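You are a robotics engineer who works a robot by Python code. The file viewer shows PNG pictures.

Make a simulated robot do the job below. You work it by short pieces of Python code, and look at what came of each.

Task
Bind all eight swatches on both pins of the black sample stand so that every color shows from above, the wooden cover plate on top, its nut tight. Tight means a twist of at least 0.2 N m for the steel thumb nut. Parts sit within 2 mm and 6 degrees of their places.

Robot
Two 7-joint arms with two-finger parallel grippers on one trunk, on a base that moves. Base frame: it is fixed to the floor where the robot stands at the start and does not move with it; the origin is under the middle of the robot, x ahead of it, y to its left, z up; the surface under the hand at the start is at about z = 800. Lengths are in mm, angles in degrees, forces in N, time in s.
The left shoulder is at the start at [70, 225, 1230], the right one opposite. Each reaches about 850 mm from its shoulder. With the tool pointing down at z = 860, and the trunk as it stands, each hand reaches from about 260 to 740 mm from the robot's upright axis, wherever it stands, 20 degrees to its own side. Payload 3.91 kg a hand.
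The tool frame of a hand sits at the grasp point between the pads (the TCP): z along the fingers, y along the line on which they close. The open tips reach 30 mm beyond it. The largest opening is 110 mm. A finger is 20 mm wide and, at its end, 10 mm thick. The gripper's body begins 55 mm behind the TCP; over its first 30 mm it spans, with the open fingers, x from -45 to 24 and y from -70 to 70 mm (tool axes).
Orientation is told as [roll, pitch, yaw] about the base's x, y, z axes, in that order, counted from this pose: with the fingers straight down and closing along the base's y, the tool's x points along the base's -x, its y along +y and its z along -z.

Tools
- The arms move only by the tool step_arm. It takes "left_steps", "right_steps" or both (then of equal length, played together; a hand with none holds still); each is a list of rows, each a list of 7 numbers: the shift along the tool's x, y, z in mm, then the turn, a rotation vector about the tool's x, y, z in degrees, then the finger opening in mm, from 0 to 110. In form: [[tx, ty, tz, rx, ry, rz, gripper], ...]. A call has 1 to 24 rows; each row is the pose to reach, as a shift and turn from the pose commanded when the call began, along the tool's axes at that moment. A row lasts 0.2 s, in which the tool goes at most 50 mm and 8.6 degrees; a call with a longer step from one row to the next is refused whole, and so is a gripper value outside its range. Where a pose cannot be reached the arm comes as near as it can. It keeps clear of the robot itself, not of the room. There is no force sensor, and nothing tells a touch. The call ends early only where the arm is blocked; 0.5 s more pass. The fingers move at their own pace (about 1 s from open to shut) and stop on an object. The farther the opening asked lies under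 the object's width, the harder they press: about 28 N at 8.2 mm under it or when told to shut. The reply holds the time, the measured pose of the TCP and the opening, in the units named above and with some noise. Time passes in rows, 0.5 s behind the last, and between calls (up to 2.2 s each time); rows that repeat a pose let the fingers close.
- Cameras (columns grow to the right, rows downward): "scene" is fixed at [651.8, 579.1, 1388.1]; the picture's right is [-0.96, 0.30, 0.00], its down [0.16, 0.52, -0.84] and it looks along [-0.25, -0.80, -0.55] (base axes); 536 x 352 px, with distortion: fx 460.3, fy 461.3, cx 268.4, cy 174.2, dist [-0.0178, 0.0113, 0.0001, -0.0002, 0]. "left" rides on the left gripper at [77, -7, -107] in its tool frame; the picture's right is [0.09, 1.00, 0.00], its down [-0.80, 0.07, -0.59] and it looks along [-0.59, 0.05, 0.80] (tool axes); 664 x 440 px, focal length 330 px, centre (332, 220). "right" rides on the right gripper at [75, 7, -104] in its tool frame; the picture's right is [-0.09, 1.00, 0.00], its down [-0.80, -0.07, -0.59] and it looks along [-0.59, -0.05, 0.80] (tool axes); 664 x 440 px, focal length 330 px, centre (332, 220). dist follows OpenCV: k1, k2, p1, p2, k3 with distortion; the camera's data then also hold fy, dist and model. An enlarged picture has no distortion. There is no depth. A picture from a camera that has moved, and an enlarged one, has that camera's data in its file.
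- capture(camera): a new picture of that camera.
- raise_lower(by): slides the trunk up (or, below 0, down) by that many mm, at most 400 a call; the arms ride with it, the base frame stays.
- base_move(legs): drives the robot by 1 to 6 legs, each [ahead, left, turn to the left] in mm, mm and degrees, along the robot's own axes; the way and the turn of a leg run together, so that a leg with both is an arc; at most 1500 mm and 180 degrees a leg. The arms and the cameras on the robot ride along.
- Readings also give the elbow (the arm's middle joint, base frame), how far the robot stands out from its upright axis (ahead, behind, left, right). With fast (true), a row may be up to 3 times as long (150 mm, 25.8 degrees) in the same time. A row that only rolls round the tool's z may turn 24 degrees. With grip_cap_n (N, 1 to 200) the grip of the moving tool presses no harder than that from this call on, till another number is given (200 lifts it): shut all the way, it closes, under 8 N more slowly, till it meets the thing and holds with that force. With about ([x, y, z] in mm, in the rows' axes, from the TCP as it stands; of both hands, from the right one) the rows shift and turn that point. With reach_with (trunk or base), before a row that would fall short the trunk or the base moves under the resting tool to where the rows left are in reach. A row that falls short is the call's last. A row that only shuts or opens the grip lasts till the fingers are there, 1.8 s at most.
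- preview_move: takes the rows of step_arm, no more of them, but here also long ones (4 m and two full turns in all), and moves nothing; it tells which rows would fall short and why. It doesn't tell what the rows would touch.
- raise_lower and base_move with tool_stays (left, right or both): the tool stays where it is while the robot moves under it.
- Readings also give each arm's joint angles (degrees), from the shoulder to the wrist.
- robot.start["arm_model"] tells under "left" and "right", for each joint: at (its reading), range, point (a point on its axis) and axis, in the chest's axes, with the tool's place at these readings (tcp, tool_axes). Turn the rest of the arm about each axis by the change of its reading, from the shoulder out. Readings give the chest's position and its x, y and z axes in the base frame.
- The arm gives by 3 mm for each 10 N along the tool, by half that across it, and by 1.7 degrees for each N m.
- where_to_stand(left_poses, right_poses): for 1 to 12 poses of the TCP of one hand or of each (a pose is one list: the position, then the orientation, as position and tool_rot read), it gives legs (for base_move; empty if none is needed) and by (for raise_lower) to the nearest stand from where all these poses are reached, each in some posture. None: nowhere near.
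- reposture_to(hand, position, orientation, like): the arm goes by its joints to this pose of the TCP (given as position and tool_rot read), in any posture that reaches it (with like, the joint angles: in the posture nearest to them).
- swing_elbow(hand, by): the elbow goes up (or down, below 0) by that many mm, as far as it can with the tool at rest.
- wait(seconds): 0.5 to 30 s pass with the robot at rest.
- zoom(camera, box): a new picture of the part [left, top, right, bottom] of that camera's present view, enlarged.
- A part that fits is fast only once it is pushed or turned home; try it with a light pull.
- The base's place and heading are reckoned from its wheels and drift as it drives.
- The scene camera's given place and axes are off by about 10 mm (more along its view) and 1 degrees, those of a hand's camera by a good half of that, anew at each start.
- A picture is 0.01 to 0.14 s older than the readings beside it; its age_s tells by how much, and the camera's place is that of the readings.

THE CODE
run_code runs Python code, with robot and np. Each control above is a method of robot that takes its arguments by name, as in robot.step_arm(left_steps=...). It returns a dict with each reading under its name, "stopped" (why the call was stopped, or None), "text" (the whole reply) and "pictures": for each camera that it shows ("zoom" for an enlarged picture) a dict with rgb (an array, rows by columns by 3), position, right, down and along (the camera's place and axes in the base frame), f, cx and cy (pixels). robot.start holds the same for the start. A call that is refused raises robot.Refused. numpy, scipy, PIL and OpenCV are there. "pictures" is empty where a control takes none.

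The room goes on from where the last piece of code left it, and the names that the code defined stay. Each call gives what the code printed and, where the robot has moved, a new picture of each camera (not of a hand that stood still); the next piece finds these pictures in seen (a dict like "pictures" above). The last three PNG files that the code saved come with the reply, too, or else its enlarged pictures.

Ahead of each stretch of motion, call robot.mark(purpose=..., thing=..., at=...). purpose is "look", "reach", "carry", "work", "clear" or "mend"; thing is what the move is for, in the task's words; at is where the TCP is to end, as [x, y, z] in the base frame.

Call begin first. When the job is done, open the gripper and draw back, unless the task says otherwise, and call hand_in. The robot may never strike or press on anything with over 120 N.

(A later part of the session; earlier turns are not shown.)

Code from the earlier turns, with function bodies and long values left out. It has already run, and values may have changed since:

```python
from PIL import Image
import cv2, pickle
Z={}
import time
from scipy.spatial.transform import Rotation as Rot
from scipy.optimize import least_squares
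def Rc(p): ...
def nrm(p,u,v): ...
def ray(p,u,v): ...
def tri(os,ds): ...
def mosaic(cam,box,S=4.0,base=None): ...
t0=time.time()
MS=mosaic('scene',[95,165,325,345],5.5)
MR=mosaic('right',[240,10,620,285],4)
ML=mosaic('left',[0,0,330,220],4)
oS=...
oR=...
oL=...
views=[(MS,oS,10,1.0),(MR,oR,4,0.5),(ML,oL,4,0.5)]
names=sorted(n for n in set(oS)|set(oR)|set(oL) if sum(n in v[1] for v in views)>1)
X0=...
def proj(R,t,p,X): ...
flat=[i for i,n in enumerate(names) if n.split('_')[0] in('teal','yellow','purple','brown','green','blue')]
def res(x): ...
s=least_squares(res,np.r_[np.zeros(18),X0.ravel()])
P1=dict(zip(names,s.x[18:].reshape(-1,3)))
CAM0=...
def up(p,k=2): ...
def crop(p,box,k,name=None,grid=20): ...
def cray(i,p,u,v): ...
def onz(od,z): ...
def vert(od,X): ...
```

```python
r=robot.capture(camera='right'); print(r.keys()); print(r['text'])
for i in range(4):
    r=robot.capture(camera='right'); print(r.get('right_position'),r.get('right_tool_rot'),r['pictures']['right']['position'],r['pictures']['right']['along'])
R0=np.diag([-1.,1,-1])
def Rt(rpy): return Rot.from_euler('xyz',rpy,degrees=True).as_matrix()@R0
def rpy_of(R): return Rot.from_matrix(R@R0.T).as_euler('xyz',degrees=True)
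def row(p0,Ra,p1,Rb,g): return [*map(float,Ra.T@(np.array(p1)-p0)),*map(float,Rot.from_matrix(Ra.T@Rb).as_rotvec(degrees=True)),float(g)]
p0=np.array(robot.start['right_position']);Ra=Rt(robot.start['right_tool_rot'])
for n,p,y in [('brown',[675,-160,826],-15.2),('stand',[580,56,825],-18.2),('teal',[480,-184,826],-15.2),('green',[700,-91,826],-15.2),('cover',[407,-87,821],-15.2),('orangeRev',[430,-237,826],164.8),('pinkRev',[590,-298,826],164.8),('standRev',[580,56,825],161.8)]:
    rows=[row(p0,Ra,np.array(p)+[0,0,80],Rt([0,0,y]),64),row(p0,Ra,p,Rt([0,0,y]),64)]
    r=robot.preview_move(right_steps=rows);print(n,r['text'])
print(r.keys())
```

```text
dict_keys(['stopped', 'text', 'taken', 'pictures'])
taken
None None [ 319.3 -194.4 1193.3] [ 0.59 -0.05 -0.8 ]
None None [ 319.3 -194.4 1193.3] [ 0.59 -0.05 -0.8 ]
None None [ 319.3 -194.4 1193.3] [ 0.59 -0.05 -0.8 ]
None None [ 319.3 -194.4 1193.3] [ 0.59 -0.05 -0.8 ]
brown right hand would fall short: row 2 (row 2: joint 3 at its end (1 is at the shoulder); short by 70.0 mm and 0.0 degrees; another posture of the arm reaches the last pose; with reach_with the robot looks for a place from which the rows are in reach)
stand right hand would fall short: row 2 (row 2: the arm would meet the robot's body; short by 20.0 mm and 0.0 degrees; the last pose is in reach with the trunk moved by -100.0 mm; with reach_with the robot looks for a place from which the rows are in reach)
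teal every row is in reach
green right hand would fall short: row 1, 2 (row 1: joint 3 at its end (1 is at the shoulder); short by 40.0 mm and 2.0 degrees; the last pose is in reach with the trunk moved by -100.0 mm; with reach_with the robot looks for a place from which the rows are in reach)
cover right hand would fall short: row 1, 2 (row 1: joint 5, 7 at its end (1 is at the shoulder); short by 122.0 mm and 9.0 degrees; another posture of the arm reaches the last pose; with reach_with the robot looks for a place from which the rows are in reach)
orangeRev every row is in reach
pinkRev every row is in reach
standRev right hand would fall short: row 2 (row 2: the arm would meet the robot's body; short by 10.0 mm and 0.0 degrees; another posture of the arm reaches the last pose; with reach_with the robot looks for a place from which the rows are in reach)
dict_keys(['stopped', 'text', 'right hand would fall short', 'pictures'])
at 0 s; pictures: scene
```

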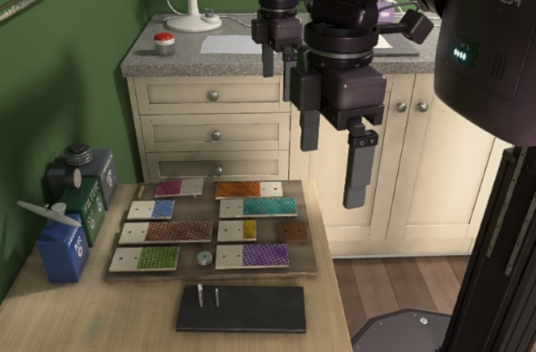

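```python
AM=robot.start['arm_model']
def fk(side,q,full=False):
    m=AM[side];R=np.eye(3);t=np.zeros(3);pts=[];ax=[]
    for i in range(7):
        a=np.array(m['axis'][i]);a/=np.linalg.norm(a);p=np.array(m['point'][i])
        pts.append(R@p+t);ax.append(R@a)
        th=np.radians(q[i]-m['at'][i]);K=np.array([[0,-a[2],a[1]],[a[2],0,-a[0]],[-a[1],a[0],0]])
        Ri=np.eye(3)+np.sin(th)*K+(1-np.cos(th))*K@K
        t=R@(p-Ri@p)+t;R=R@Ri
    P=R@np.array(m['tcp'])+t;RR=R@np.array(m['tool_axes']).T
    return (P,RR,np.array(pts),np.array(ax)) if full else (P,RR)
def ik(side,p,R,q0,chest=np.array([4,0,1226.]),it=80,center=0.05):
    rg=np.array(AM[side]['range']);mid=rg.mean(1);half=(rg[:,1]-rg[:,0])/2;q=np.array(q0,float)
    for k in range(it):
        P,RR,pts,ax=fk(side,q,True)
        e=np.r_[(p-chest-P)/300,Rot.from_matrix(R@RR.T).as_rotvec()]
        J=np.r_[np.cross(ax,P-pts).T/300,ax.T]
        Ji=J.T@np.linalg.inv(J@J.T+1e-4*np.eye(6))
        g=-((q-mid)/half)**5*center*(k<it-8)
        dq=Ji@e+(np.eye(7)-Ji@J)@g*4
        dq*=min(1,0.3/np.abs(dq).max()) if np.abs(dq).max()>0 else 1
        q=np.clip(q+np.degrees(dq),rg[:,0],rg[:,1])
    return q,np.linalg.norm(e),np.min(np.minimum(q-rg[:,0],rg[:,1]-q)),pts[3]+chest
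rng=np.random.default_rng(0);rg=np.array(AM['right']['range'])
for dz in [0,-100]:
  for n,p,y in [('stand',[580,56,825],-18.2),('green',[700,-91,826],-15.2),('cover',[407,-87,821],-15.2),('pinkRev',[590,-298,826],164.8)]:
    sols=[]
    for i in range(25):
        q,e,m,el=ik('right',np.array(p),Rt([0,0,y]),rg[:,0]+rng.random(7)*(rg[:,1]-rg[:,0]),chest=np.array([4,0,1226.+dz]))
        if e<0.005 and not any(np.abs(q-s_[0]).max()<15 for s_ in sols): sols.append((q,m,el))
    print(dz,n)
    for q,m,el in sorted(sols,key=lambda a:-a[1]): print('   ',q.round(0),round(m),el.round(0))
```

```text
0 stand
    [ 48. -17. -18.  37. -45. -87.  88.] 6 [ 295. -130. 1052.]
    [ 40. -19. -21.  48.  -6. -92.  52.] 4 [ 266. -120. 1025.]
    [ 40. -21. -23.  47.  12. -91.  36.] 2 [ 263. -112. 1026.]
    [ 41. -23. -24.  44.  28. -90.  23.] 0 [ 264. -102. 1033.]
0 green
0 cover
    [   3.    6.  -31.  107.   24. -108.   24.] 7 [ 101. -248.  929.]
    [ 101.   18. -132.  105.  -50.    1. -171.] 1 [ 357. -302. 1268.]
0 pinkRev
    [ 38.   5.  -8.  56.  65. -99. 133.] 16 [ 270. -248. 1004.]
    [  37.    5.   20.   58.  -61. -100. -123.] 15 [ 264. -255. 1000.]
    [  82.   33. -105.   54.  -70.    5.  -52.] 14 [ 329. -370. 1184.]
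    [ 85. -16. 114.  56.  67.  10.  63.] 7 [ 361. -160. 1196.]
-100 stand
    [  44.  -20.  -27.   58.   22. -106.   30.] 3 [ 277. -115.  939.]
    [  43.  -21.  -17.   59.  -13. -106.   57.] 2 [ 272. -111.  936.]
    [  89.  -19. -105.   25.  -83.   13.  153.] 1 [ 348. -111. 1118.]
    [ 108.  -19. -147.   54.  -40.   48. -165.] 0 [ 340. -115. 1197.]
-100 green
    [ 68. -10.  -4.  22. -13. -90.  39.] 13 [ 351. -173. 1035.]
-100 cover
    [ 114.   22. -127.  113.  -57.   11. -168.] 4 [ 333. -322. 1234.]
-100 pinkRev
    [  99.   35. -117.   65.  -74.   16.  -44.] 10 [ 323. -383. 1160.]
    [103. -17. 123.  68.  67.  22.  54.] 6 [ 356. -151. 1181.]
at 0 s; pictures: none, as the robot has not moved
```

```python
POS=[('stand',[590,53,825],-18.2),('standUp',[570,58,900],-18.2),('green',[705,-92,826],-15.2),('brown',[680,-162,826],-15.2),('cover',[407,-87,821],-15.2),('coverUp',[407,-87,880],-15.2),('orangeRev',[430,-237,826],164.8),('orangeRevUp',[430,-237,900],164.8),('pinkRev',[590,-298,826],164.8)]
def evalb(bx,by,h,dz,seedA,seedR,verbose=False):
    Rb=Rot.from_euler('z',h,degrees=True).as_matrix();ms=[]
    for n,p,y in POS:
        q,e,m,el=ik('right',Rb.T@(np.array(p)-[bx,by,0]),Rb.T@Rt([0,0,y]),seedR if 'Rev' in n else seedA,chest=np.array([4,0,1226.+dz]),it=30)
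        m=m if e<0.005 else -100*e
        m=min(m,q[3]-20)
        ms.append(m)
        if verbose: print(n,q.round(0),round(m),(Rb@el+[bx,by,0]).round(0))
    return min(ms)
t0=time.time();out=[]
sA=[30,5,0,70,0,-95,30];sR=[30,5,0,70,0,-95,-140]
for bx in [0,50,100]:
  for by in [0,100,200]:
    for h in [0,15,30]:
      for dz in [-50,0,50,100]:
        out.append((evalb(bx,by,h,dz,sA,sR),bx,by,h,dz))
out.sort(reverse=True);print(time.time()-t0)
for o in out[:12]: print(np.round(o,1))
evalb(*out[0][1:],sA,sR,True)
Z['l2']=robot.zoom(camera='left',box=[330,0,664,300])['pictures']['zoom'];up(Z['l2']).save('a.png')
```

```text
34.216546058654785
[  9.5 100.    0.    0.  100. ]
[  6.1   0.  100.   30.  100. ]
[  4.8 100.    0.    0.   50. ]
[ 4.8 50.   0.  15.  50. ]
[  4.1  50.    0.   15.  100. ]
[  3.7 100.  200.    0.  100. ]
[  3.2 100.  100.    0.  100. ]
[  3.1  50.  100.   15.  100. ]
[ 2.6  0.   0.  15.  50. ]
[ 2.5 50.   0.   0.  50. ]
[  2.2  50.  200.   15.  100. ]
[  1.2   0.  200.   30.  100. ]
stand [ 22. -14. -31.  60.  -2. -85.  53.] 9 [ 293. -145. 1064.]
standUp [ 18. -12. -35.  76.   8. -99.  48.] 11 [ 278. -150. 1056.]
green [ 38.  -7. -12.  40.  -9. -79.  38.] 16 [ 369. -183. 1105.]
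brown [ 28.  -2.  -6.  56.  -9. -84.  30.] 21 [ 328. -211. 1071.]
cover [-18.  10. -29. 109.   2. -89.  44.] 26 [  96. -268. 1038.]
coverUp [-17.  11. -30. 118.   3. -98.  44.] 17 [  98. -270. 1038.]
orangeRev [ -19.   -5.   14.  109.  -49.  -90. -131.] 18 [  93. -204. 1037.]
orangeRevUp [ -20.  -12.   14.  122.  -32. -102. -151.] 11 [  90. -165. 1043.]
pinkRev [  14.    6.   17.   74.  -57.  -88. -125.] 27 [ 261. -260. 1042.]
at 0 s; pictures: a.png
```

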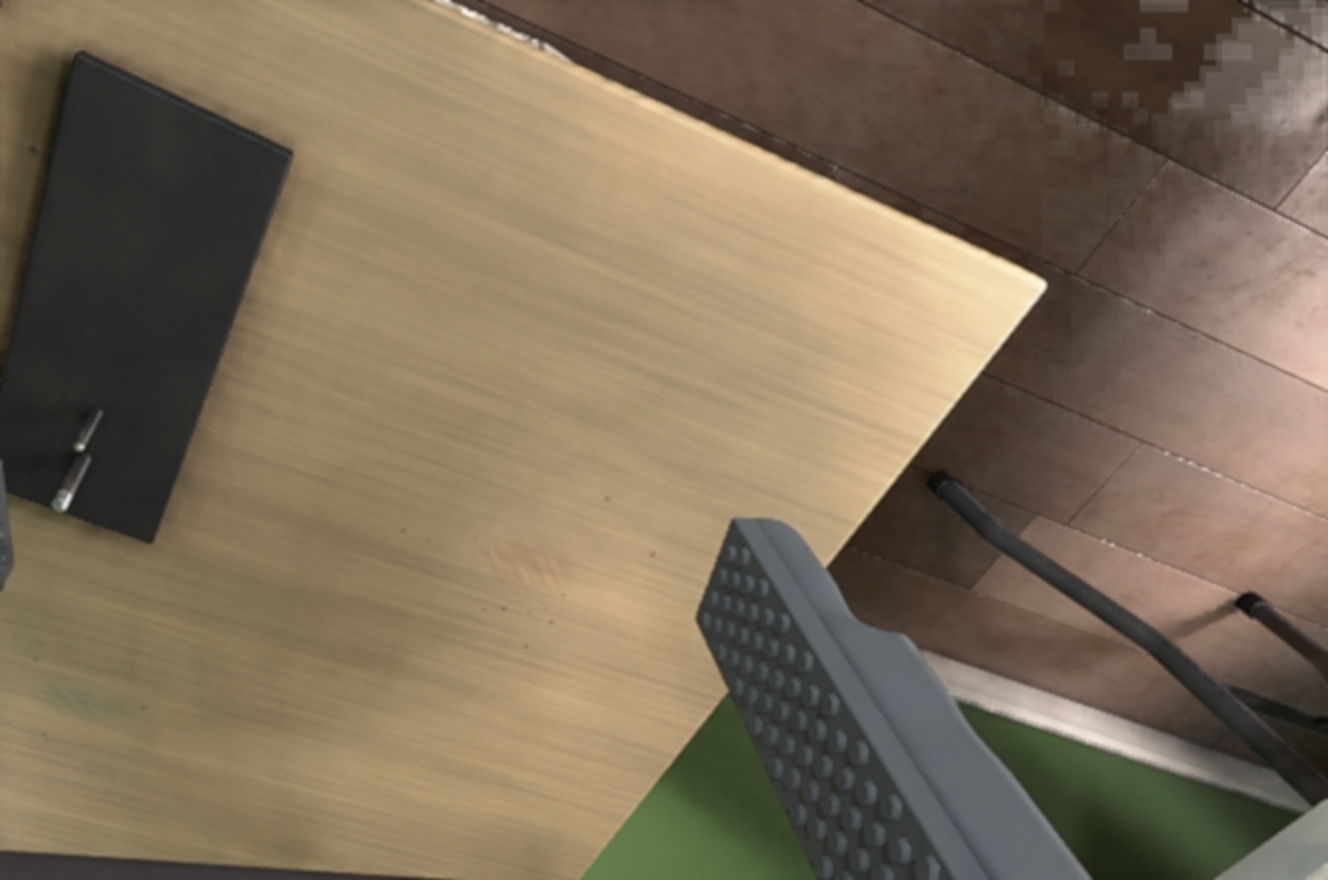

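```python
def ik3(side,p,R,q0,j3,chest,it=25):
    q=np.array(q0,float);q[2]=j3;idx=[0,1,3,4,5,6]
    for k in range(it):
        P,RR,pts,ax=fk(side,q,True)
        e=np.r_[(p-chest-P)/300,Rot.from_matrix(R@RR.T).as_rotvec()]
        if np.linalg.norm(e)<1e-3: break
        J=np.r_[np.cross(ax,P-pts).T/300,ax.T][:,idx]
        dq=J.T@np.linalg.solve(J@J.T+1e-4*np.eye(6),e);dq*=min(1,0.5/np.abs(dq).max())
        q[idx]+=np.degrees(dq)
    rg=np.array(AM[side]['range'])
    return q,np.linalg.norm(e),np.min(np.minimum(q-rg[:,0],rg[:,1]-q)),pts[3]+chest
def evalb(bx,by,h,dz,j3s=(-20,-40,-60),verbose=False):
    Rb=Rot.from_euler('z',h,degrees=True).as_matrix();ms=[]
    for n,p,y in POS:
        best=-99
        for j3 in j3s:
            q,e,m,el=ik3('right',Rb.T@(np.array(p)-[bx,by,0]),Rb.T@Rt([0,0,y]),[30,10,0,70,-20,-80,-120 if 'Rev' in n else 60],j3,np.array([4,0,1226.+dz]))
            m=min(m,q[3]-20) if e<0.005 else -50
            best=max(best,m)
            if verbose: print(n,q.round(0),round(m),(Rb@el+[bx,by,0]).round(0))
        ms.append(best)
    return min(ms)
t0=time.time();out=[]
for bx in [0,50,100]:
  for by in [50,120,190]:
    for h in [0,12]:
      for dz in [-50,0,50,100]:
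        out.append((evalb(bx,by,h,dz),bx,by,h,dz))
out.sort(reverse=True);print(time.time()-t0)
for o in out[:20]: print(np.round(o,1))
evalb(*out[0][1:],verbose=True)
print('table edge',onz(cray(0,MS,1207,85),785),onz(cray(2,Z['l2'],1045/2,285/2),785),onz(cray(2,Z['l2'],430/2,0),785))
```

```text
18.917526960372925
[ -3. 100. 190.  12. 100.]
[ -3.2  50.  190.   12.  100. ]
[ -5.1  50.  120.   12.  100. ]
[ -5.9  50.   50.   12.  100. ]
[ -7.5 100.  120.   12.  100. ]
[ -7.9 100.  190.    0.  100. ]
[ -9.1  50.  190.   12.   50. ]
[ -9.7 100.  190.   12.   50. ]
[ -9.8 100.  120.    0.  100. ]
[ -9.9 100.   50.   12.  100. ]
[-10.7 100.   50.    0.  100. ]
[-12.1  50.  120.   12.   50. ]
[-13.3  50.   50.   12.   50. ]
[-13.9  50.  120.    0.   50. ]
[-14.5 100.  120.   12.   50. ]
[-15. 100. 190.   0.  50.]
[-15.1  50.  190.   12.    0. ]
[-15.4   0.   50.   12.    0. ]
[-15.5 100.  190.   12.    0. ]
[-15.6   0.  120.   12.    0. ]
stand [ 20.  25. -20.  76. -88. -60. 130.] -4 [ 349. -112. 1076.]
stand [ 28.  35. -40.  78. -81. -45. 138.] 3 [ 379. -146. 1112.]
stand [ 39.  41. -60.  80. -75. -33. 145.] 9 [ 408. -163. 1150.]
standUp [  24.   26.  -20.   88. -113.  -56.  157.] -29 [ 366. -112. 1086.]
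standUp [ 32.  39. -40.  93. -98. -41. 157.] -14 [ 391. -161. 1132.]
standUp [ 45.  46. -60.  95. -87. -30. 160.] -3 [ 416. -183. 1178.]
green [ 38.  33. -20.  43. -72. -50.  91.] 12 [ 415. -134. 1136.]
green [ 44.  37. -40.  42. -72. -35. 101.] 12 [ 428. -146. 1161.]
green [ 51.  41. -60.  44. -70. -21. 109.] 14 [ 441. -153. 1184.]
brown [ 33.  41. -20.  46. -74. -42.  90.] 10 [ 392. -175. 1144.]
brown [ 39.  46. -40.  47. -72. -28.  98.] 12 [ 404. -188. 1169.]
brown [ 47.  50. -60.  49. -69. -16. 106.] 15 [ 415. -196. 1193.]
cover [-24.  70. -20. 115. -55. -35. 130.] 29 [ 247. -294. 1219.]
cover [ -8.  77. -40. 116. -49. -31. 135.] 28 [ 278. -297. 1244.]
cover [  9.  80. -60. 116. -46. -30. 138.] 28 [ 296. -296. 1258.]
coverUp [-23.  85. -20. 126. -56. -28. 144.] 18 [ 281. -306. 1287.]
coverUp [ -4.  87. -40. 126. -54. -27. 145.] 18 [ 290. -305. 1296.]
coverUp [ 15.  88. -60. 126. -53. -26. 146.] 18 [ 294. -304. 1301.]
orangeRev [-45. 101. -20. 104. -25.  -4. -49.] 21 [ 324. -294. 1350.]
orangeRev [-18.  95. -40. 103. -32.  -7. -54.] 41 [ 295. -305. 1333.]
orangeRev [  3.  93. -60. 103. -34.  -7. -56.] 41 [ 287. -307. 1328.]
orangeRevUp [-44. 124. -20. 122. -17.  12. -46.] -50 [ 312. -298. 1358.]
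orangeRevUp [-27. 118. -40. 115. -18.   1. -41.] 29 [ 342. -265. 1435.]
orangeRevUp [  7. 107. -60. 114. -36.  -3. -51.] 30 [ 277. -301. 1397.]
pinkRev [ 14.  61. -20.  56. -70. -21. -92.] 14 [ 322. -257. 1184.]
pinkRev [ 22.  67. -40.  58. -65. -10. -85.] 19 [ 333. -267. 1211.]
pinkRev [ 33.  70. -60.  60. -60.  -2. -79.] 24 [ 344. -270. 1233.]
table edge [ 288.81 -257.41  785.  ] [489.85 483.22 785.  ] [409.04 190.6  785.  ]
at 0 s; pictures: none, as the robot has not moved
```

```python
def swivel(side,pts):
    s_=pts[1];w=pts[5];u=(w-s_)/np.linalg.norm(w-s_);dn=np.array([0,0,-1.]);dn-=u*(dn@u);dn/=np.linalg.norm(dn);o=np.cross(dn,u)*(1 if side=='right' else -1)
    e=pts[3]-s_;return np.degrees(np.arctan2(e@o,e@dn))
def iks(side,p,R,q0,sw,chest,it=25):
    q=np.array(q0,float)
    for k in range(it):
        P,RR,pts,ax=fk(side,q,True)
        s0=swivel(side,pts)
        e=np.r_[(p-chest-P)/300,Rot.from_matrix(R@RR.T).as_rotvec(),np.radians(sw-s0)]
        if np.linalg.norm(e)<2e-3: break
        js=[]
        for i in range(7):
            pp=pts.copy();pp[i+1:]+=np.cross(ax[i],pts[i+1:]-pts[i])*1e-3
            js.append(np.radians(swivel(side,pp)-s0)/1e-3)
        J=np.r_[np.cross(ax,P-pts).T/300,ax.T,[js]]
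        dq=J.T@np.linalg.solve(J@J.T+1e-4*np.eye(7),e);dq*=min(1,0.5/np.abs(dq).max())
        q+=np.degrees(dq)
    rg=np.array(AM[side]['range'])
    return q,np.linalg.norm(e),np.min(np.minimum(q-rg[:,0],rg[:,1]-q)),pts[3]+chest
def evalb(bx,by,h,dz,sws=(0,20,40),verbose=False):
    Rb=Rot.from_euler('z',h,degrees=True).as_matrix();ms=[]
    for n,p,y in POS:
        best=-99
        for sw in sws:
            q,e,m,el=iks('right',Rb.T@(np.array(p)-[bx,by,0]),Rb.T@Rt([0,0,y]),[20,10,-20,70,-20,-80,-120 if 'Rev' in n else 60],sw,np.array([4,0,1226.+dz]))
            m=min(m,q[3]-20) if e<0.005 else -50
            best=max(best,m)
            if verbose: print(n,sw,q.round(0),round(m),(Rb@el+[bx,by,0]).round(0))
        ms.append(best)
    return min(ms)
print(swivel('right',fk('right',AM['right']['at'],True)[2]))
evalb(50,150,0,50,sws=(-20,0,20,40,60,80,100),verbose=True)
```

```text
116.04496229190433
stand -20 [ 32. -16. -14.  54.  83. -84. -44.] 1 [ 290.   15. 1046.]
stand 0 [ 20.  -6. -12.  73. -11. -95.  42.] 17 [ 243.  -41. 1005.]
stand 20 [ 36.  -1. -11.  54. -83. -84. 110.] 1 [ 312.  -66. 1046.]
stand 40 [ 42.   5. -28.  51. -87. -68. 123.] -3 [ 334.  -93. 1067.]
stand 60 [ 49.  11. -47.  52. -85. -50. 132.] -1 [ 354. -117. 1094.]
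stand 80 [ 58.  15. -68.  55. -81. -32. 140.] 3 [ 374. -133. 1128.]
stand 100 [ 69.  16. -90.  58. -74. -14. 149.] 10 [ 393. -138. 1170.]
standUp -20 [  25.  -21.   14.   78.  -70. -117.   82.] -2 [ 258.   30. 1031.]
standUp 0 [  19.   -5.  -16.   88.    0. -107.   35.] 8 [ 235.  -41. 1001.]
standUp 20 [  49.   -7.  -10.   44. -141.  -85.  172.] -57 [ 357.  -34. 1097.]
standUp 40 [  47.    5.  -29.   59. -115.  -63.  153.] -31 [ 352.  -89. 1087.]
standUp 60 [  54.   14.  -48.   65. -103.  -45.  152.] -19 [ 365. -130. 1113.]
standUp 80 [ 64.  19. -69.  70. -92. -27. 155.] -8 [ 382. -157. 1157.]
standUp 100 [ 77.  21. -91.  74. -81. -10. 160.] 3 [ 399. -165. 1212.]
green -20 [ 51.  -3.   5.  29.  29. -78. -14.] 9 [ 364.  -60. 1103.]
green 0 [ 46.   1.   1.  35.  -0. -82.  14.] 15 [ 351.  -82. 1086.]
green 20 [ 50.   6.  -3.  29. -29. -78.  41.] 9 [ 363. -104. 1103.]
green 40 [ 55.   7.  -8.  21. -40. -72.  52.] 1 [ 376. -111. 1125.]
green 60 [ 59.   8. -13.  16. -43. -68.  56.] -4 [ 385. -111. 1140.]
green 80 [ 61.   8. -15.  12. -45. -65.  58.] -8 [ 390. -110. 1151.]
green 100 [ 63.   7. -17.   9. -45. -63.  59.] -11 [ 394. -108. 1159.]
brown -20 [ 46.   1.   9.  37.  40. -81. -31.] 17 [ 350.  -81. 1084.]
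brown 0 [ 40.   6.   7.  46.  -0. -86.   7.] 26 [ 327. -107. 1061.]
brown 20 [ 45.  12.   3.  37. -40. -81.  44.] 17 [ 341. -139. 1084.]
brown 40 [ 51.  15.  -6.  28. -53. -72.  58.] 8 [ 358. -152. 1110.]
brown 60 [ 56.  17. -15.  21. -58. -64.  65.] 1 [ 369. -156. 1131.]
brown 80 [ 59.  17. -22.  16. -61. -58.  69.] -4 [ 378. -154. 1146.]
brown 100 [ 62.  16. -28.  12. -62. -53.  71.] -8 [ 385. -150. 1157.]
cover -20 [  -7.  -18.   27.  110.  -68. -103.   53.] 5 [101.   9. 988.]
cover 0 [-18.  -1.   2. 115.   0. -97.  13.] 18 [ 48. -72. 985.]
cover 20 [   7.   12.   -0.   96. -137.  -72.  152.] -53 [ 177. -139.  989.]
cover 40 [   6.   27.  -12.  101. -112.  -60.  140.] -28 [ 169. -208. 1012.]
cover 60 [ 13.  42. -29. 105. -96. -47. 141.] -12 [ 188. -268. 1057.]
cover 80 [ 29.  54. -54. 107. -82. -35. 145.] 2 [ 224. -307. 1117.]
cover 100 [ 59.  58. -92. 110. -68. -24. 152.] 16 [ 269. -319. 1186.]
coverUp -20 [ -10.  -19.   21.  121.  -45. -110.   34.] 4 [ 90.  18. 992.]
coverUp 0 [ -16.   -1.    2.  123.    0. -107.   13.] 8 [ 57. -72. 982.]
coverUp 20 [  13.   13.   -4.  105. -152.  -59.  171.] -68 [ 205. -143.  996.]
coverUp 40 [  13.   28.  -13.  109. -129.  -51.  158.] -45 [ 200. -210. 1021.]
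coverUp 60 [  19.   43.  -28.  112. -109.  -40.  154.] -25 [ 210. -272. 1068.]
coverUp 80 [ 35.  56. -52. 115. -92. -29. 155.] -8 [ 235. -314. 1136.]
coverUp 100 [ 68.  61. -92. 118. -75. -19. 159.] 9 [ 269. -328. 1215.]
orangeRev -20 [  12.  -12.   55.   97.  -74. -107. -145.] 8 [194. -30. 989.]
orangeRev 0 [  -5.   -2.   27.  105.    0. -100. -193.] -21 [112. -71. 976.]
orangeRev 20 [  12.   18.   25.   81. -133.  -75.  -59.] -49 [ 197. -176. 1005.]
orangeRev 40 [   5.   30.   14.   88. -110.  -60.  -70.] -26 [ 161. -229. 1022.]
orangeRev 60 [  3.  44.   0.  92. -96. -46. -69.] -12 [ 150. -283. 1062.]
orangeRev 80 [  7.  59. -18.  95. -83. -32. -64.] 1 [ 159. -327. 1118.]
orangeRev 100 [ 29.  71. -53.  98. -70. -19. -57.] 14 [ 185. -353. 1185.]
orangeRevUp -20 [  11.  -14.   48.  111.  -46. -115. -169.] 0 [190. -14. 991.]
orangeRevUp 0 [  -2.   -1.   28.  114.    0. -112. -192.] -20 [127. -79. 976.]
orangeRevUp 20 [  18.   22.   20.   91. -152.  -61.  -36.] -68 [ 223. -193. 1021.]
orangeRevUp 40 [  12.   34.   12.   96. -129.  -51.  -50.] -45 [ 189. -246. 1040.]
orangeRevUp 60 [   8.   48.    1.  100. -111.  -38.  -55.] -27 [ 169. -299. 1083.]
orangeRevUp 80 [ 11.  64. -15. 104. -95. -25. -54.] -11 [ 166. -341. 1146.]
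orangeRevUp 100 [ 40.  77. -56. 107. -79. -13. -50.] 5 [ 181. -364. 1222.]
pinkRev -20 [  38.    9.   20.   48.   65.  -84. -251.] -79 [ 318. -126. 1057.]
pinkRev 0 [  26.   12.   23.   64.   -1.  -92. -190.] -18 [ 264. -143. 1022.]
pinkRev 20 [  33.   22.   21.   48.  -66.  -84. -129.] 18 [ 285. -196. 1057.]
pinkRev 40 [  38.   30.    6.   42.  -76.  -70. -113.] 8 [ 294. -225. 1084.]
pinkRev 60 [  42.   36.  -14.   39.  -79.  -54. -103.] 5 [ 300. -246. 1108.]
pinkRev 80 [ 49.  41. -36.  40. -79. -36. -94.] 5 [ 306. -262. 1134.]
pinkRev 100 [ 58.  45. -63.  42. -75. -17. -85.] 9 [ 315. -274. 1164.]
at 0 s; pictures: none, as the robot has not moved
```

```python
def mk(rev):
    a=180 if rev else 0
    return [('stand',[585,54,825],-18.2+a),('standUp',[580,56,895],-18.2+a),('green',[700,-91,826],-15.2+a),('greenUp',[700,-91,880],-15.2+a),('cover',[407,-87,821],-15.2+a),('coverUp',[407,-87,890],-15.2+a),('orange',[430,-237,826],164.8-a),('orangeUp',[430,-237,900],164.8-a),('pink',[590,-298,826],164.8-a)]
def evalb(bx,by,h,dz,rev,sws=(100,120,140),verbose=False):
    Rb=Rot.from_euler('z',h,degrees=True).as_matrix();ms=[]
    for n,p,y in mk(rev):
        best=-99
        for sw in sws:
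            q,e,m,el=iks('right',Rb.T@(np.array(p)-[bx,by,0]),Rb.T@Rt([0,0,y]),[90,30,-110,70,-60,10,-40 if y>90 else 140],sw,np.array([4,0,1226.+dz]))
            m=min(m,q[3]-20) if e<0.005 else -50
            best=max(best,m)
            if verbose: print(n,sw,q.round(0),round(m),(Rb@el+[bx,by,0]).round(0))
        ms.append(best)
        if best<0 and not verbose: break
    return min(ms)
t0=time.time()
for rev in [0,1]:
  out=[]
  for bx,by,h in [(0,0,15),(0,0,25),(0,150,0),(50,150,0),(50,230,0),(90,230,0),(50,100,12),(90,150,0)]:
      for dz in [-100,-50,0]:
        out.append((evalb(bx,by,h,dz,rev),bx,by,h,dz))
  out.sort(reverse=True);print(rev,time.time()-t0)
  for o in out[:10]: print(np.round(o,1))
  evalb(*out[0][1:],rev,verbose=True)
s5=Z['s5']
for n,b,t in [('blue1',(340,650),(283,487)),('blue2',(388,532),(345,368)),('green1',(400,503),(358,345)),('green2',(455,370),(420,218)),('grey1',(463,352),(428,205)),('grey2',(508,243),(478,102))]:
    B=onz(cray(0,s5,b[0]/2,b[1]/2),785);print(n,B,vert(cray(0,s5,t[0]/2,t[1]/2),B))
```

```text
0 2.866570234298706
[ -0.  90. 230.   0.   0.]
[  -0.6    0.     0.    15.  -100. ]
[ -0.7  90.  150.    0.    0. ]
[ -0.8  50.  100.   12.    0. ]
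[-1.2  0.   0.  15.   0. ]
[  -1.3   90.   230.     0.  -100. ]
[-1.6  0.   0.  25.   0. ]
[ -2.1   0.    0.   15.  -50. ]
[  -2.7   50.   150.     0.  -100. ]
[ -3.  90. 230.   0. -50.]
stand 100 [ 73.  36. -91.  84. -77. -12. 155.] 7 [ 402. -156. 1153.]
stand 120 [  90.   33. -117.   88.  -63.    1.  164.] 8 [ 422. -142. 1219.]
stand 140 [ 104.   23. -140.   91.  -45.   12.  175.] -3 [ 435. -102. 1281.]
standUp 100 [ 81.  39. -90.  92. -84.  -7. 161.] 0 [ 404. -166. 1189.]
standUp 120 [ 100.   35. -117.   96.  -68.    6.  168.] 4 [ 413. -153. 1263.]
standUp 140 [ 115.   25. -140.   99.  -49.   17.  178.] -6 [ 416. -112. 1331.]
green 100 [ 69.  27. -66.  33. -81. -22. 105.] 3 [ 419. -116. 1135.]
green 120 [ 77.  28. -94.  39. -75.   1. 116.] 9 [ 426. -120. 1165.]
green 140 [  88.   27. -125.   48.  -61.   22.  132.] 22 [ 433. -117. 1207.]
greenUp 100 [ 75.  31. -72.  41. -87. -16. 113.] -3 [ 419. -133. 1164.]
greenUp 120 [  85.   32. -100.   47.  -78.    6.  121.] 6 [ 423. -137. 1202.]
greenUp 140 [  97.   29. -129.   55.  -63.   25.  135.] 18 [ 428. -127. 1248.]
cover 100 [ 31.  77. -57. 121. -74. -22. 142.] 10 [ 212. -283. 1161.]
cover 120 [ 107.   73. -142.  123.  -57.  -14.  149.] 5 [ 260. -278. 1241.]
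cover 140 [ 124.   55. -169.  124.  -39.   -8.  157.] -22 [ 313. -239. 1309.]
coverUp 100 [ 50.  82. -64. 129. -82. -13. 150.] 2 [ 210. -289. 1195.]
coverUp 120 [ 137.   72. -160.  131.  -63.   -5.  154.] -13 [ 240. -278. 1286.]
coverUp 140 [ 145.   53. -178.  132.  -43.    0.  160.] -31 [ 280. -233. 1365.]
orange 100 [-19.  77.   3. 101. -76. -15. -68.] 8 [ 157. -288. 1159.]
orange 120 [ 143.   86. -173.  104.  -60.   -4.  -60.] -26 [ 189. -294. 1233.]
orange 140 [ 143.   69. -188.  106.  -42.    5.  -50.] -41 [ 238. -275. 1300.]
orangeUp 100 [ 135.   97. -143.  108.  -84.   -7.  -62.] 0 [ 152. -294. 1197.]
orangeUp 120 [ 185.   79. -206.  111.  -66.    3.  -56.] -59 [ 173. -290. 1279.]
orangeUp 140 [ 165.   62. -201.  113.  -46.   12.  -48.] -54 [ 213. -262. 1353.]
pink 100 [ 58.  57. -60.  48. -80. -14. -90.] 4 [ 316. -237. 1140.]
pink 120 [ 76.  59. -96.  53. -71.   5. -79.] 13 [ 324. -242. 1183.]
pink 140 [  95.   56. -134.   60.  -55.   21.  -65.] 13 [ 341. -234. 1229.]
1 6.415412187576294
[ 0.7  0.   0.  25.   0. ]
[  0.6  50.  100.   12.    0. ]
[ -0.  90. 230.   0.   0.]
[  -1.3   90.   230.     0.  -100. ]
[  -1.8    0.     0.    25.  -100. ]
[  -2.1   50.   100.    12.  -100. ]
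[  -2.7   50.   150.     0.  -100. ]
[ -3.  90. 230.   0. -50.]
[ -4.   0.   0.  25. -50.]
[ -4.  90. 150.   0. -50.]
stand 100 [ 72.  31. -87.  67. -79. -11. -13.] 5 [ 447. -189. 1147.]
stand 120 [  86.   29. -112.   71.  -66.    5.   -3.] 18 [ 457. -177. 1202.]
stand 140 [  99.   22. -136.   76.  -50.   18.   10.] 11 [ 456. -146. 1256.]
standUp 100 [ 80.  33. -87.  74. -86.  -7.  -6.] -2 [ 454. -199. 1183.]
standUp 120 [  96.   31. -113.   79.  -72.    9.    1.] 12 [ 457. -189. 1245.]
standUp 140 [ 109.   24. -137.   83.  -53.   22.   12.] 10 [ 447. -160. 1306.]
green 100 [ 67.  33. -64.  34. -81. -21. -56.] 3 [ 442. -207. 1135.]
green 120 [ 76.  35. -93.  39. -75.   1. -45.] 9 [ 450. -208. 1166.]
green 140 [  88.   33. -125.   48.  -61.   22.  -29.] 22 [ 457. -202. 1207.]
greenUp 100 [ 74.  37. -70.  41. -87. -16. -48.] -3 [ 448. -223. 1164.]
greenUp 120 [  85.   38. -100.   48.  -78.    6.  -40.] 6 [ 453. -225. 1202.]
greenUp 140 [  98.   35. -130.   56.  -63.   25.  -26.] 17 [ 455. -214. 1248.]
cover 100 [ 62.  66. -89. 121. -74. -22.   2.] 10 [ 383. -363. 1161.]
cover 120 [  99.   58. -134.  123.  -57.  -14.    8.] 13 [ 416. -328. 1241.]
cover 140 [ 116.   43. -158.  124.  -38.   -8.   16.] -11 [ 433. -264. 1309.]
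coverUp 100 [ 76.  69. -91. 129. -82. -13.  10.] 2 [ 385. -369. 1195.]
coverUp 120 [ 117.   60. -138.  131.  -63.   -5.   14.] 9 [ 401. -340. 1286.]
coverUp 140 [ 133.   43. -161.  132.  -43.    0.   20.] -14 [ 403. -281. 1365.]
orange 100 [-41.  76.  19. 119. -75. -20. 149.] 9 [ 255. -452. 1163.]
orange 120 [ 183.   85. -218.  121.  -58.  -12.  156.] -71 [ 298. -440. 1243.]
orange 140 [ 149.   67. -195.  122.  -39.   -6.  164.] -48 [ 343. -395. 1312.]
orangeUp 100 [ 113.  101. -124.  127.  -83.  -10.  157.] 1 [ 253. -458. 1200.]
orangeUp 120 [ 198.   75. -221.  129.  -64.   -3.  161.] -74 [ 277. -443. 1291.]
orangeUp 140 [ 170.   59. -206.  130.  -43.    3.  167.] -59 [ 306. -393. 1370.]
pink 100 [ 30.  74. -40.  78. -78. -12. 127.] 6 [ 333. -407. 1152.]
pink 120 [  86.   78. -113.   82.  -64.    3.  135.] 20 [ 354. -402. 1214.]
pink 140 [ 120.   67. -163.   86.  -47.   14.  147.] -16 [ 378. -373. 1273.]
blue1 [810.09 -79.69 785.  ] [812.21 -79.21 877.4 ]
blue2 [ 791.4  -150.46  785.  ] [ 790.37 -150.64  879.4 ]
green1 [ 786.27 -169.51  785.  ] [ 785.94 -169.56  877.16]
green2 [ 760.01 -267.06  785.  ] [ 759.48 -267.12  877.91]
grey1 [ 755.79 -281.63  785.  ] [ 756.07 -281.6   875.84]
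grey2 [ 729.52 -379.34  785.  ] [ 729.74 -379.32  876.44]
at 0 s; pictures: none, as the robot has not moved
```

```python
def evalb(bx,by,h,dz,rev,sws=(105,113,121,130),verbose=False,thr=3):
    Rb=Rot.from_euler('z',h,degrees=True).as_matrix();ms=[]
    for n,p,y in mk(rev):
        best=-99;q0=[90,40,-110,70,-60,0,-40 if y>90 else 140]
        for sw in sws:
            q,e,m,el=iks('right',Rb.T@(np.array(p)-[bx,by,0]),Rb.T@Rt([0,0,y]),q0,sw,np.array([4,0,1226.+dz]))
            m=min(m,q[3]-20,85-q[1]) if e<0.005 else -50
            if m>best: best=m;bq=(sw,q,el)
        if verbose: print(n,bq[0],bq[1].round(0),round(best),(Rb@bq[2]+[bx,by,0]).round(0))
        ms.append(best)
        if best<thr and not verbose: break
    return min(ms)
t0=time.time()
for rev in [0,1]:
  out=[]
  for bx in [30,65,100]:
    for by in [40,90,140]:
      for h in [0,10]:
       for dz in [-40,0,40]:
        out.append((evalb(bx,by,h,dz,rev),bx,by,h,dz))
  out.sort(reverse=True);print(rev,time.time()-t0)
  for o in out[:10]: print(np.round(o,1))
  evalb(*out[0][1:],rev,verbose=True)
print(robot.where_to_stand(right_poses=[[*p,0,0,y] for n,p,y in mk(1)])['text'])
print(robot.where_to_stand(right_poses=[[*p,0,0,y] for n,p,y in mk(0)])['text'])
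```

```text
0 6.070749521255493
[ 2.8 65.  40.  10.  40. ]
[  2.8  65.  140.    0.    0. ]
[  2.7 100.  140.   10.   40. ]
[  2.3  65.  140.   10.  -40. ]
[  2.1  30.  140.   10.  -40. ]
[  1.9  65.  140.   10.   40. ]
[ 1.8 30.  90.  10.   0. ]
[  1.6 100.  140.    0.  -40. ]
[  1.6  65.  140.    0.  -40. ]
[ 1.5 65.  90.  10.   0. ]
stand 105 [ 73.  17. -99.  68. -72.  -9. 169.] 3 [ 460. -186. 1181.]
standUp 105 [ 81.  19. -97.  77. -78.  -6. 176.] -4 [ 468. -200. 1220.]
green 130 [  80.   21. -113.   45.  -64.   11.  144.] 20 [ 465. -208. 1208.]
greenUp 130 [  88.   24. -117.   55.  -66.   14.  150.] 18 [ 467. -225. 1250.]
cover 105 [  73.   50. -111.  119.  -64.  -25.  179.] -7 [ 402. -352. 1201.]
coverUp 105 [  83.   53. -109.  128.  -73.  -18.  188.] -16 [ 402. -361. 1238.]
orange 121 [  95.   75. -135.  118.  -52.  -16.  -29.] 10 [ 311. -436. 1260.]
orangeUp 113 [ 118.   82. -143.  127.  -67.  -12.  -25.] 3 [ 277. -451. 1277.]
pink 121 [  81.   63. -112.   81.  -60.    0.  -46.] 22 [ 364. -398. 1235.]
1 22.2781765460968
[ 13.1 100.   40.    0.   40. ]
[  9.8 100.   40.    0.    0. ]
[  7.3 100.   40.    0.  -40. ]
[  6.9 100.   90.    0.   40. ]
[  4.4  65.   90.    0.  -40. ]
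[ 2.8 65.  40.  10.  40. ]
[ 2.6 65.  90.  10.   0. ]
[  2.5 100.   90.    0.    0. ]
[  2.4 100.  140.   10.    0. ]
[ 2.4 30.  90.  10.   0. ]
stand 121 [  83.    1. -117.   68.  -62.    3.   -3.] 22 [ 466. -171. 1220.]
standUp 130 [  97.    1. -122.   79.  -60.   13.    8.] 24 [ 469. -174. 1293.]
green 130 [  79.    8. -113.   42.  -65.   10.  -37.] 19 [ 462. -208. 1202.]
greenUp 130 [  87.   12. -116.   52.  -67.   14.  -31.] 17 [ 466. -227. 1246.]
cover 113 [  84.   33. -124.  118.  -58.  -21.    5.] 23 [ 426. -336. 1229.]
coverUp 113 [  93.   36. -120.  127.  -66.  -14.   12.] 17 [ 422. -348. 1272.]
orange 113 [  79.   66. -116.  117.  -59.  -20.  152.] 19 [ 302. -452. 1232.]
orangeUp 113 [ 100.   69. -125.  127.  -67.  -12.  159.] 13 [ 290. -460. 1277.]
pink 121 [  83.   51. -115.   81.  -60.    0.  136.] 24 [ 369. -407. 1235.]
legs: [[75.0, 0.0, 0.0], [0.0, 0.0, 15.0]]
by: -100.0
legs: [[75.0, 0.0, 0.0], [0.0, 0.0, 15.0]]
by: 0.0
at 0 s; pictures: scene
```

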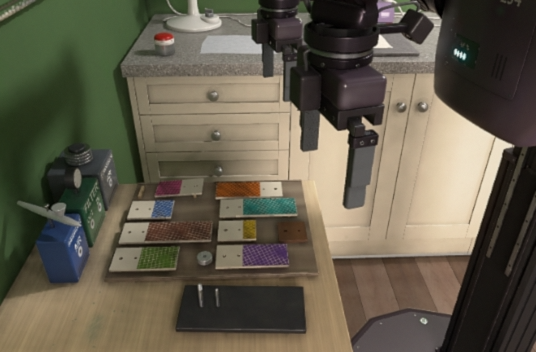

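```python
out=[]
for bx in [65,80]:
  for by in [0,30,60]:
    for h in [0,5,10]:
      for dz in [0,30]:
        out.append((evalb(bx,by,h,dz,1,sws=(104,109,114,121,130),thr=7),bx,by,h,dz))
out.sort(reverse=True)
for o in out[:14]: print(np.round(o,1))
evalb(*out[0][1:],1,sws=(104,109,114,121,130),verbose=True)
Z['s7']=robot.zoom(camera='scene',box=[320,190,536,352])['pictures']['zoom'];up(Z['s7']).save('a.png')
```

```text
[11.3 80.  30.   5.  30. ]
[10.8 80.  60.   0.   0. ]
[ 9.8 65.  30.   5.   0. ]
[ 9.2 80.  30.   0.   0. ]
[ 8.6 80.  30.   5.   0. ]
[ 8.4 65.  60.   5.  30. ]
[ 7.4 65.   0.  10.  30. ]
[ 6.9 80.   0.   5.  30. ]
[ 6.5 80.   0.  10.  30. ]
[ 6.2 80.  30.  10.  30. ]
[ 6.1 65.  30.   5.  30. ]
[ 5.8 65.  30.  10.   0. ]
[ 5.3 65.  60.   5.   0. ]
[ 5.2 65.  60.  10.  30. ]
stand 130 [  89.    3. -125.   70.  -57.   10.    4.] 22 [ 468. -162. 1240.]
standUp 130 [  98.    6. -122.   80.  -61.   13.    8.] 23 [ 467. -176. 1289.]
green 130 [  80.   13. -113.   43.  -66.   11.  -36.] 18 [ 463. -212. 1200.]
greenUp 130 [  89.   16. -116.   53.  -68.   15.  -30.] 16 [ 466. -230. 1242.]
cover 114 [  86.   38. -124.  119.  -58.  -20.    7.] 23 [ 429. -335. 1229.]
coverUp 114 [  96.   40. -121.  128.  -66.  -12.   14.] 16 [ 423. -347. 1272.]
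orange 114 [  82.   71. -118.  119.  -59.  -18.  154.] 14 [ 306. -454. 1232.]
orangeUp 114 [ 109.   73. -133.  128.  -67.  -10.  161.] 11 [ 293. -461. 1277.]
pink 121 [  85.   56. -115.   83.  -60.    1.  137.] 24 [ 369. -411. 1232.]
at 0 s; pictures: a.png
```

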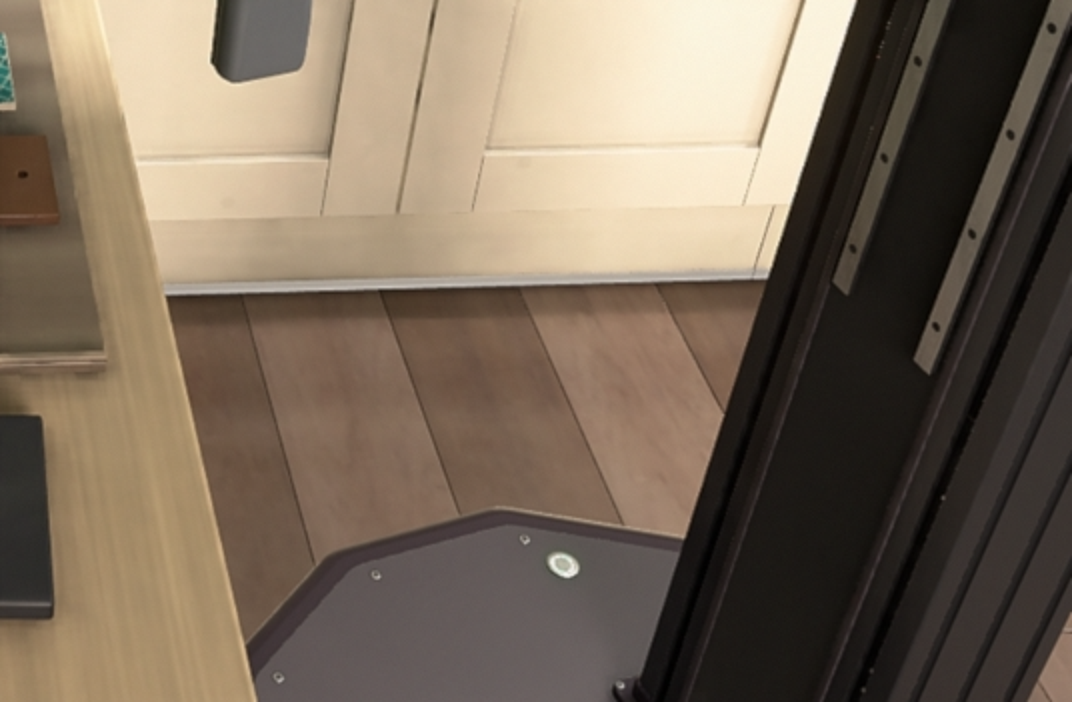

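```python
print(evalb(80,50,2,0,1,sws=(104,109,114,121,130),verbose=True))
robot.mark(purpose='reach',thing='brown swatch',at=[680,-162,826])
r=robot.base_move(legs=[[80,50,2]]);print(r['text']);LAST=r
```

```text
stand 130 [  93.    3. -123.   73.  -59.   12.    3.] 24 [ 458. -163. 1230.]
standUp 130 [ 101.    6. -120.   81.  -63.   16.    6.] 21 [ 454. -176. 1277.]
green 130 [  83.   12. -112.   43.  -69.   12.  -38.] 15 [ 453. -205. 1185.]
greenUp 130 [  91.   15. -114.   51.  -71.   16.  -34.] 13 [ 454. -220. 1224.]
cover 114 [  90.   40. -122.  122.  -62.  -16.    6.] 22 [ 405. -342. 1217.]
coverUp 114 [ 100.   42. -118.  130.  -69.   -7.   12.] 14 [ 395. -352. 1260.]
orange 114 [  92.   71. -122.  120.  -63.  -14.  153.] 14 [ 282. -445. 1220.]
orangeUp 114 [ 118.   72. -136.  128.  -70.   -5.  159.] 11 [ 267. -449. 1264.]
pink 121 [  90.   55. -117.   82.  -63.    3.  136.] 21 [ 354. -399. 1217.]
10.976463825130196
time_s: 1.8
left_position: [533.2, 234.1, 1135.9]
left_tool_rot: [0.0, 0.1, 2.1]
left_gripper_width: 110.2
left_joint angles: [134.7, 35.4, -115.5, 104.9, -83.8, 34.7, 153.3]
left_elbow: [323.5, 446.0, 1402.8]
right_position: [481.8, -134.4, 1089.5]
right_tool_rot: [-0.1, 0.3, 2.1]
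right_gripper_width: 110.1
right_joint angles: [132.8, 49.8, -114.0, 123.3, -83.8, 27.5, 159.3]
right_elbow: [322.7, -383.2, 1366.2]
trunk travel left (down, up): [-725.0, 215.0]
robot x, y, heading: [79.0, 52.7, 2.2]
stands out: [510.0, 265.0, 459.0, 515.0]
chest position: [85.1, 53.1, 1229.8]
chest axes: [[0.9993, 0.0363, -0.0043], [-0.0363, 0.9993, -0.0001], [0.0042, 0.0002, 1.0]]
at 2 s; pictures: scene, right, left
```

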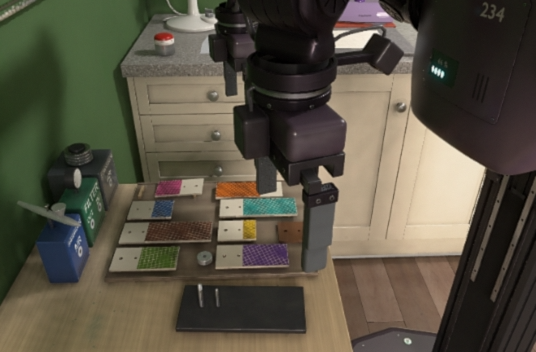

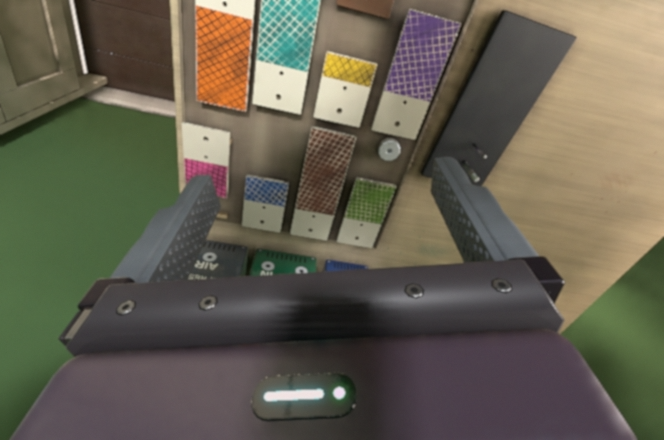

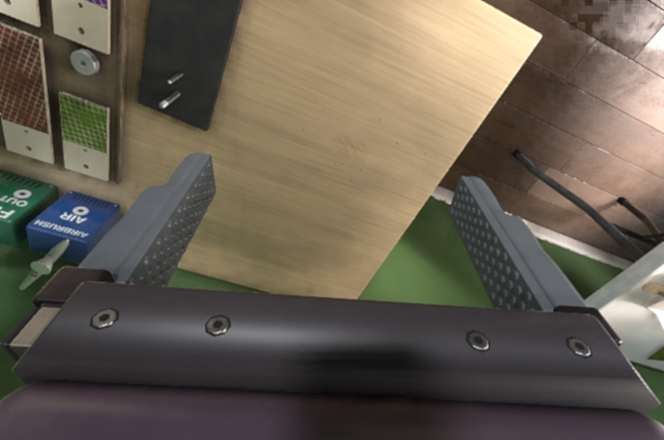

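```python
from scipy.ndimage import map_coordinates, gaussian_filter1d
from PIL import ImageDraw
def samp(img,uv):
    return np.stack([map_coordinates(img[...,c],[uv[...,1],uv[...,0]],order=1,mode='nearest',output=np.float32) for c in range(3)],-1)
def circfit(P,r0=None):
    c=P.mean(0);r=np.linalg.norm(P-c,axis=1).mean()
    s=least_squares(lambda x:np.linalg.norm(P-x[:2],axis=1)-x[2],np.r_[c,r],loss='cauchy',f_scale=0.1)
    return s.x,np.median(np.abs(s.fun))
def findhole(p,R,t,C,rad,ex=np.array([1.,0,0]),ey=np.array([0,1.,0]),search=5,dbg=None):
    """hole of radius rad near 3D point C in the plane (ex,ey): gives pixel of its centre"""
    img=p['rgb'];H,W=img.shape[:2]
    uv=proj(R,t,p,C)[0]
    if not(5<uv[0]<W-5 and 5<uv[1]<H-5): return None
    g=np.arange(-search-2*rad,search+2*rad,0.15);GX,GY=np.meshgrid(g,g)
    pts=C+GX.ravel()[:,None]*ex+GY.ravel()[:,None]*ey
    I=samp(img,proj(R,t,p,pts)).reshape(len(g),len(g),3)
    G=np.sqrt(sum(cv2.Sobel(cv2.GaussianBlur(I[...,c],(0,0),1.2),cv2.CV_32F,a,1-a)**2 for c in range(3) for a in(0,1)))
    G=np.sqrt(G)
    kk=np.arange(-int(rad*1.5/0.15),int(rad*1.5/0.15)+1)*0.15;KR=np.hypot(*np.meshgrid(kk,kk))
    K1=np.exp(-((KR-rad)/0.25)**2);K2=np.exp(-((KR-rad*1.38)/0.25)**2);K=K1/K1.sum()-K2/K2.sum()
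    S=cv2.filter2D(G,-1,K.astype(np.float32));S[np.hypot(GX,GY)>search]=-1e9
    iy,ix=np.unravel_index(S.argmax(),S.shape);c=np.array([g[ix],g[iy]]);r=rad
    for it in range(2):
        a=np.linspace(0,2*np.pi,72,endpoint=False);rr=np.arange(r-0.9,r+1.0,0.03)
        xy=c+rr[None,:,None]*np.stack([np.cos(a),np.sin(a)],-1)[:,None,:]
        pr=samp(img,proj(R,t,p,(C+xy[...,:1]*ex+xy[...,1:]*ey).reshape(-1,3))).reshape(len(a),len(rr),3)
        d=np.linalg.norm(gaussian_filter1d(pr,4,axis=1,order=1,mode='nearest'),axis=2)
        d=d*np.exp(-((rr-r)/0.9)**2)
        k=d.argmax(1);E=xy[np.arange(len(a)),k]
        x,err=circfit(E);c=x[:2];r=x[2]
    X=C+c[0]*ex+c[1]*ey
    if dbg is not None:
        im=Image.fromarray(I.clip(0,255).astype(np.uint8));dr=ImageDraw.Draw(im)
        for e in E[::2]: dr.point(tuple((e-g[0])/0.15),fill=(255,0,0))
        dbg.append(im.resize((200,200)))
    return dict(uv=proj(R,t,p,X)[0],X=X,r=r,err=err,score=float(S.max()))
def sheet(dbg,name,n=6):
    w,h=dbg[0].size;im=Image.new('RGB',(w*n,h*((len(dbg)+n-1)//n)))
    for i,d in enumerate(dbg): im.paste(d,(i%n*w,i//n*h))
    im.save(name)
P1['green_B']=P1['green_s']+(P1['brown_B']-P1['brown_s'])
HOLES=[c+'_'+h for c in 'brown teal orange purple green pink blue yellow cover'.split() for h in 'Bs']
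def holes(p,R,t,names_=HOLES,P=None,search=4,dbg=None):
    P=P or P1;o={}
    for n in names_:
        h=findhole(p,R,t,P[n],3.7 if n[-1]=='B' else 2.65,search=search,dbg=dbg)
        if h: o[n]=h;print(n,h['uv'].round(1),(h['X']-P[n]).round(1),'r %.2f err %.2f sc %.1f'%(h['r'],h['err'],h['score']))
    return o
dbg=[];hS=holes(MS,*CAM0[0],search=2,dbg=dbg);sheet(dbg,'a.png')
MR1=mosaic('right',[170,0,590,260],3.5);ML1=mosaic('left',[0,0,260,190],4)
Image.fromarray(MR1['rgb']).save('b.png');Image.fromarray(ML1['rgb']).save('c.png')
RD1=LAST
```

```text
brown_B [187.1 369. ] [-0.1  0.   0. ] r 3.52 err 0.04 sc 10.2
brown_s [263.  367.1] [ 0.2 -0.2  0. ] r 2.48 err 0.04 sc 9.7
teal_B [724.8 231.8] [ 0.1 -0.3  0. ] r 3.50 err 0.06 sc 7.3
teal_s [795.  230.2] [ 0.2 -0.3  0. ] r 2.45 err 0.05 sc 6.5
orange_B [991.8 129.8] [ 0.2 -0.3  0. ] r 3.52 err 0.04 sc 10.7
orange_s [926.  131.3] [-0.1 -0.5  0. ] r 2.45 err 0.05 sc 9.1
purple_B [709.7 498.5] [ 0.1 -0.1  0. ] r 3.49 err 0.05 sc 8.8
purple_s [789.9 496.4] [-0.  -0.4  0. ] r 2.51 err 0.04 sc 8.5
green_B [139.6 513.8] [-0.1  0.4  0. ] r 3.53 err 0.05 sc 9.8
green_s [221.2 511.5] [0.2 0.2 0. ] r 2.49 err 0.03 sc 9.0
pink_B [554.9 113.9] [ 0.  -0.1  0. ] r 3.42 err 0.08 sc 6.1
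pink_s [489.7 118.4] [-0.1 -0.2  0. ] r 2.42 err 0.05 sc 6.2
blue_B [228.7 243.2] [ 0.  -0.2  0. ] r 3.51 err 0.05 sc 10.7
blue_s [299.6 241.5] [ 0.2 -0.2  0. ] r 2.51 err 0.04 sc 10.6
yellow_B [717.9 356.2] [0.1 0.  0. ] r 3.48 err 0.06 sc 8.2
yellow_s [792.5 354.3] [ 0.2 -0.2  0. ] r 2.52 err 0.04 sc 7.9
cover_B [1047.2  361.6] [0.2 0.3 0. ] r 3.58 err 0.09 sc 5.6
cover_s [1120.9  359.9] [0.3 0.4 0. ] r 2.58 err 0.08 sc 5.5
at 2 s; pictures: a.png, b.png, c.png
```

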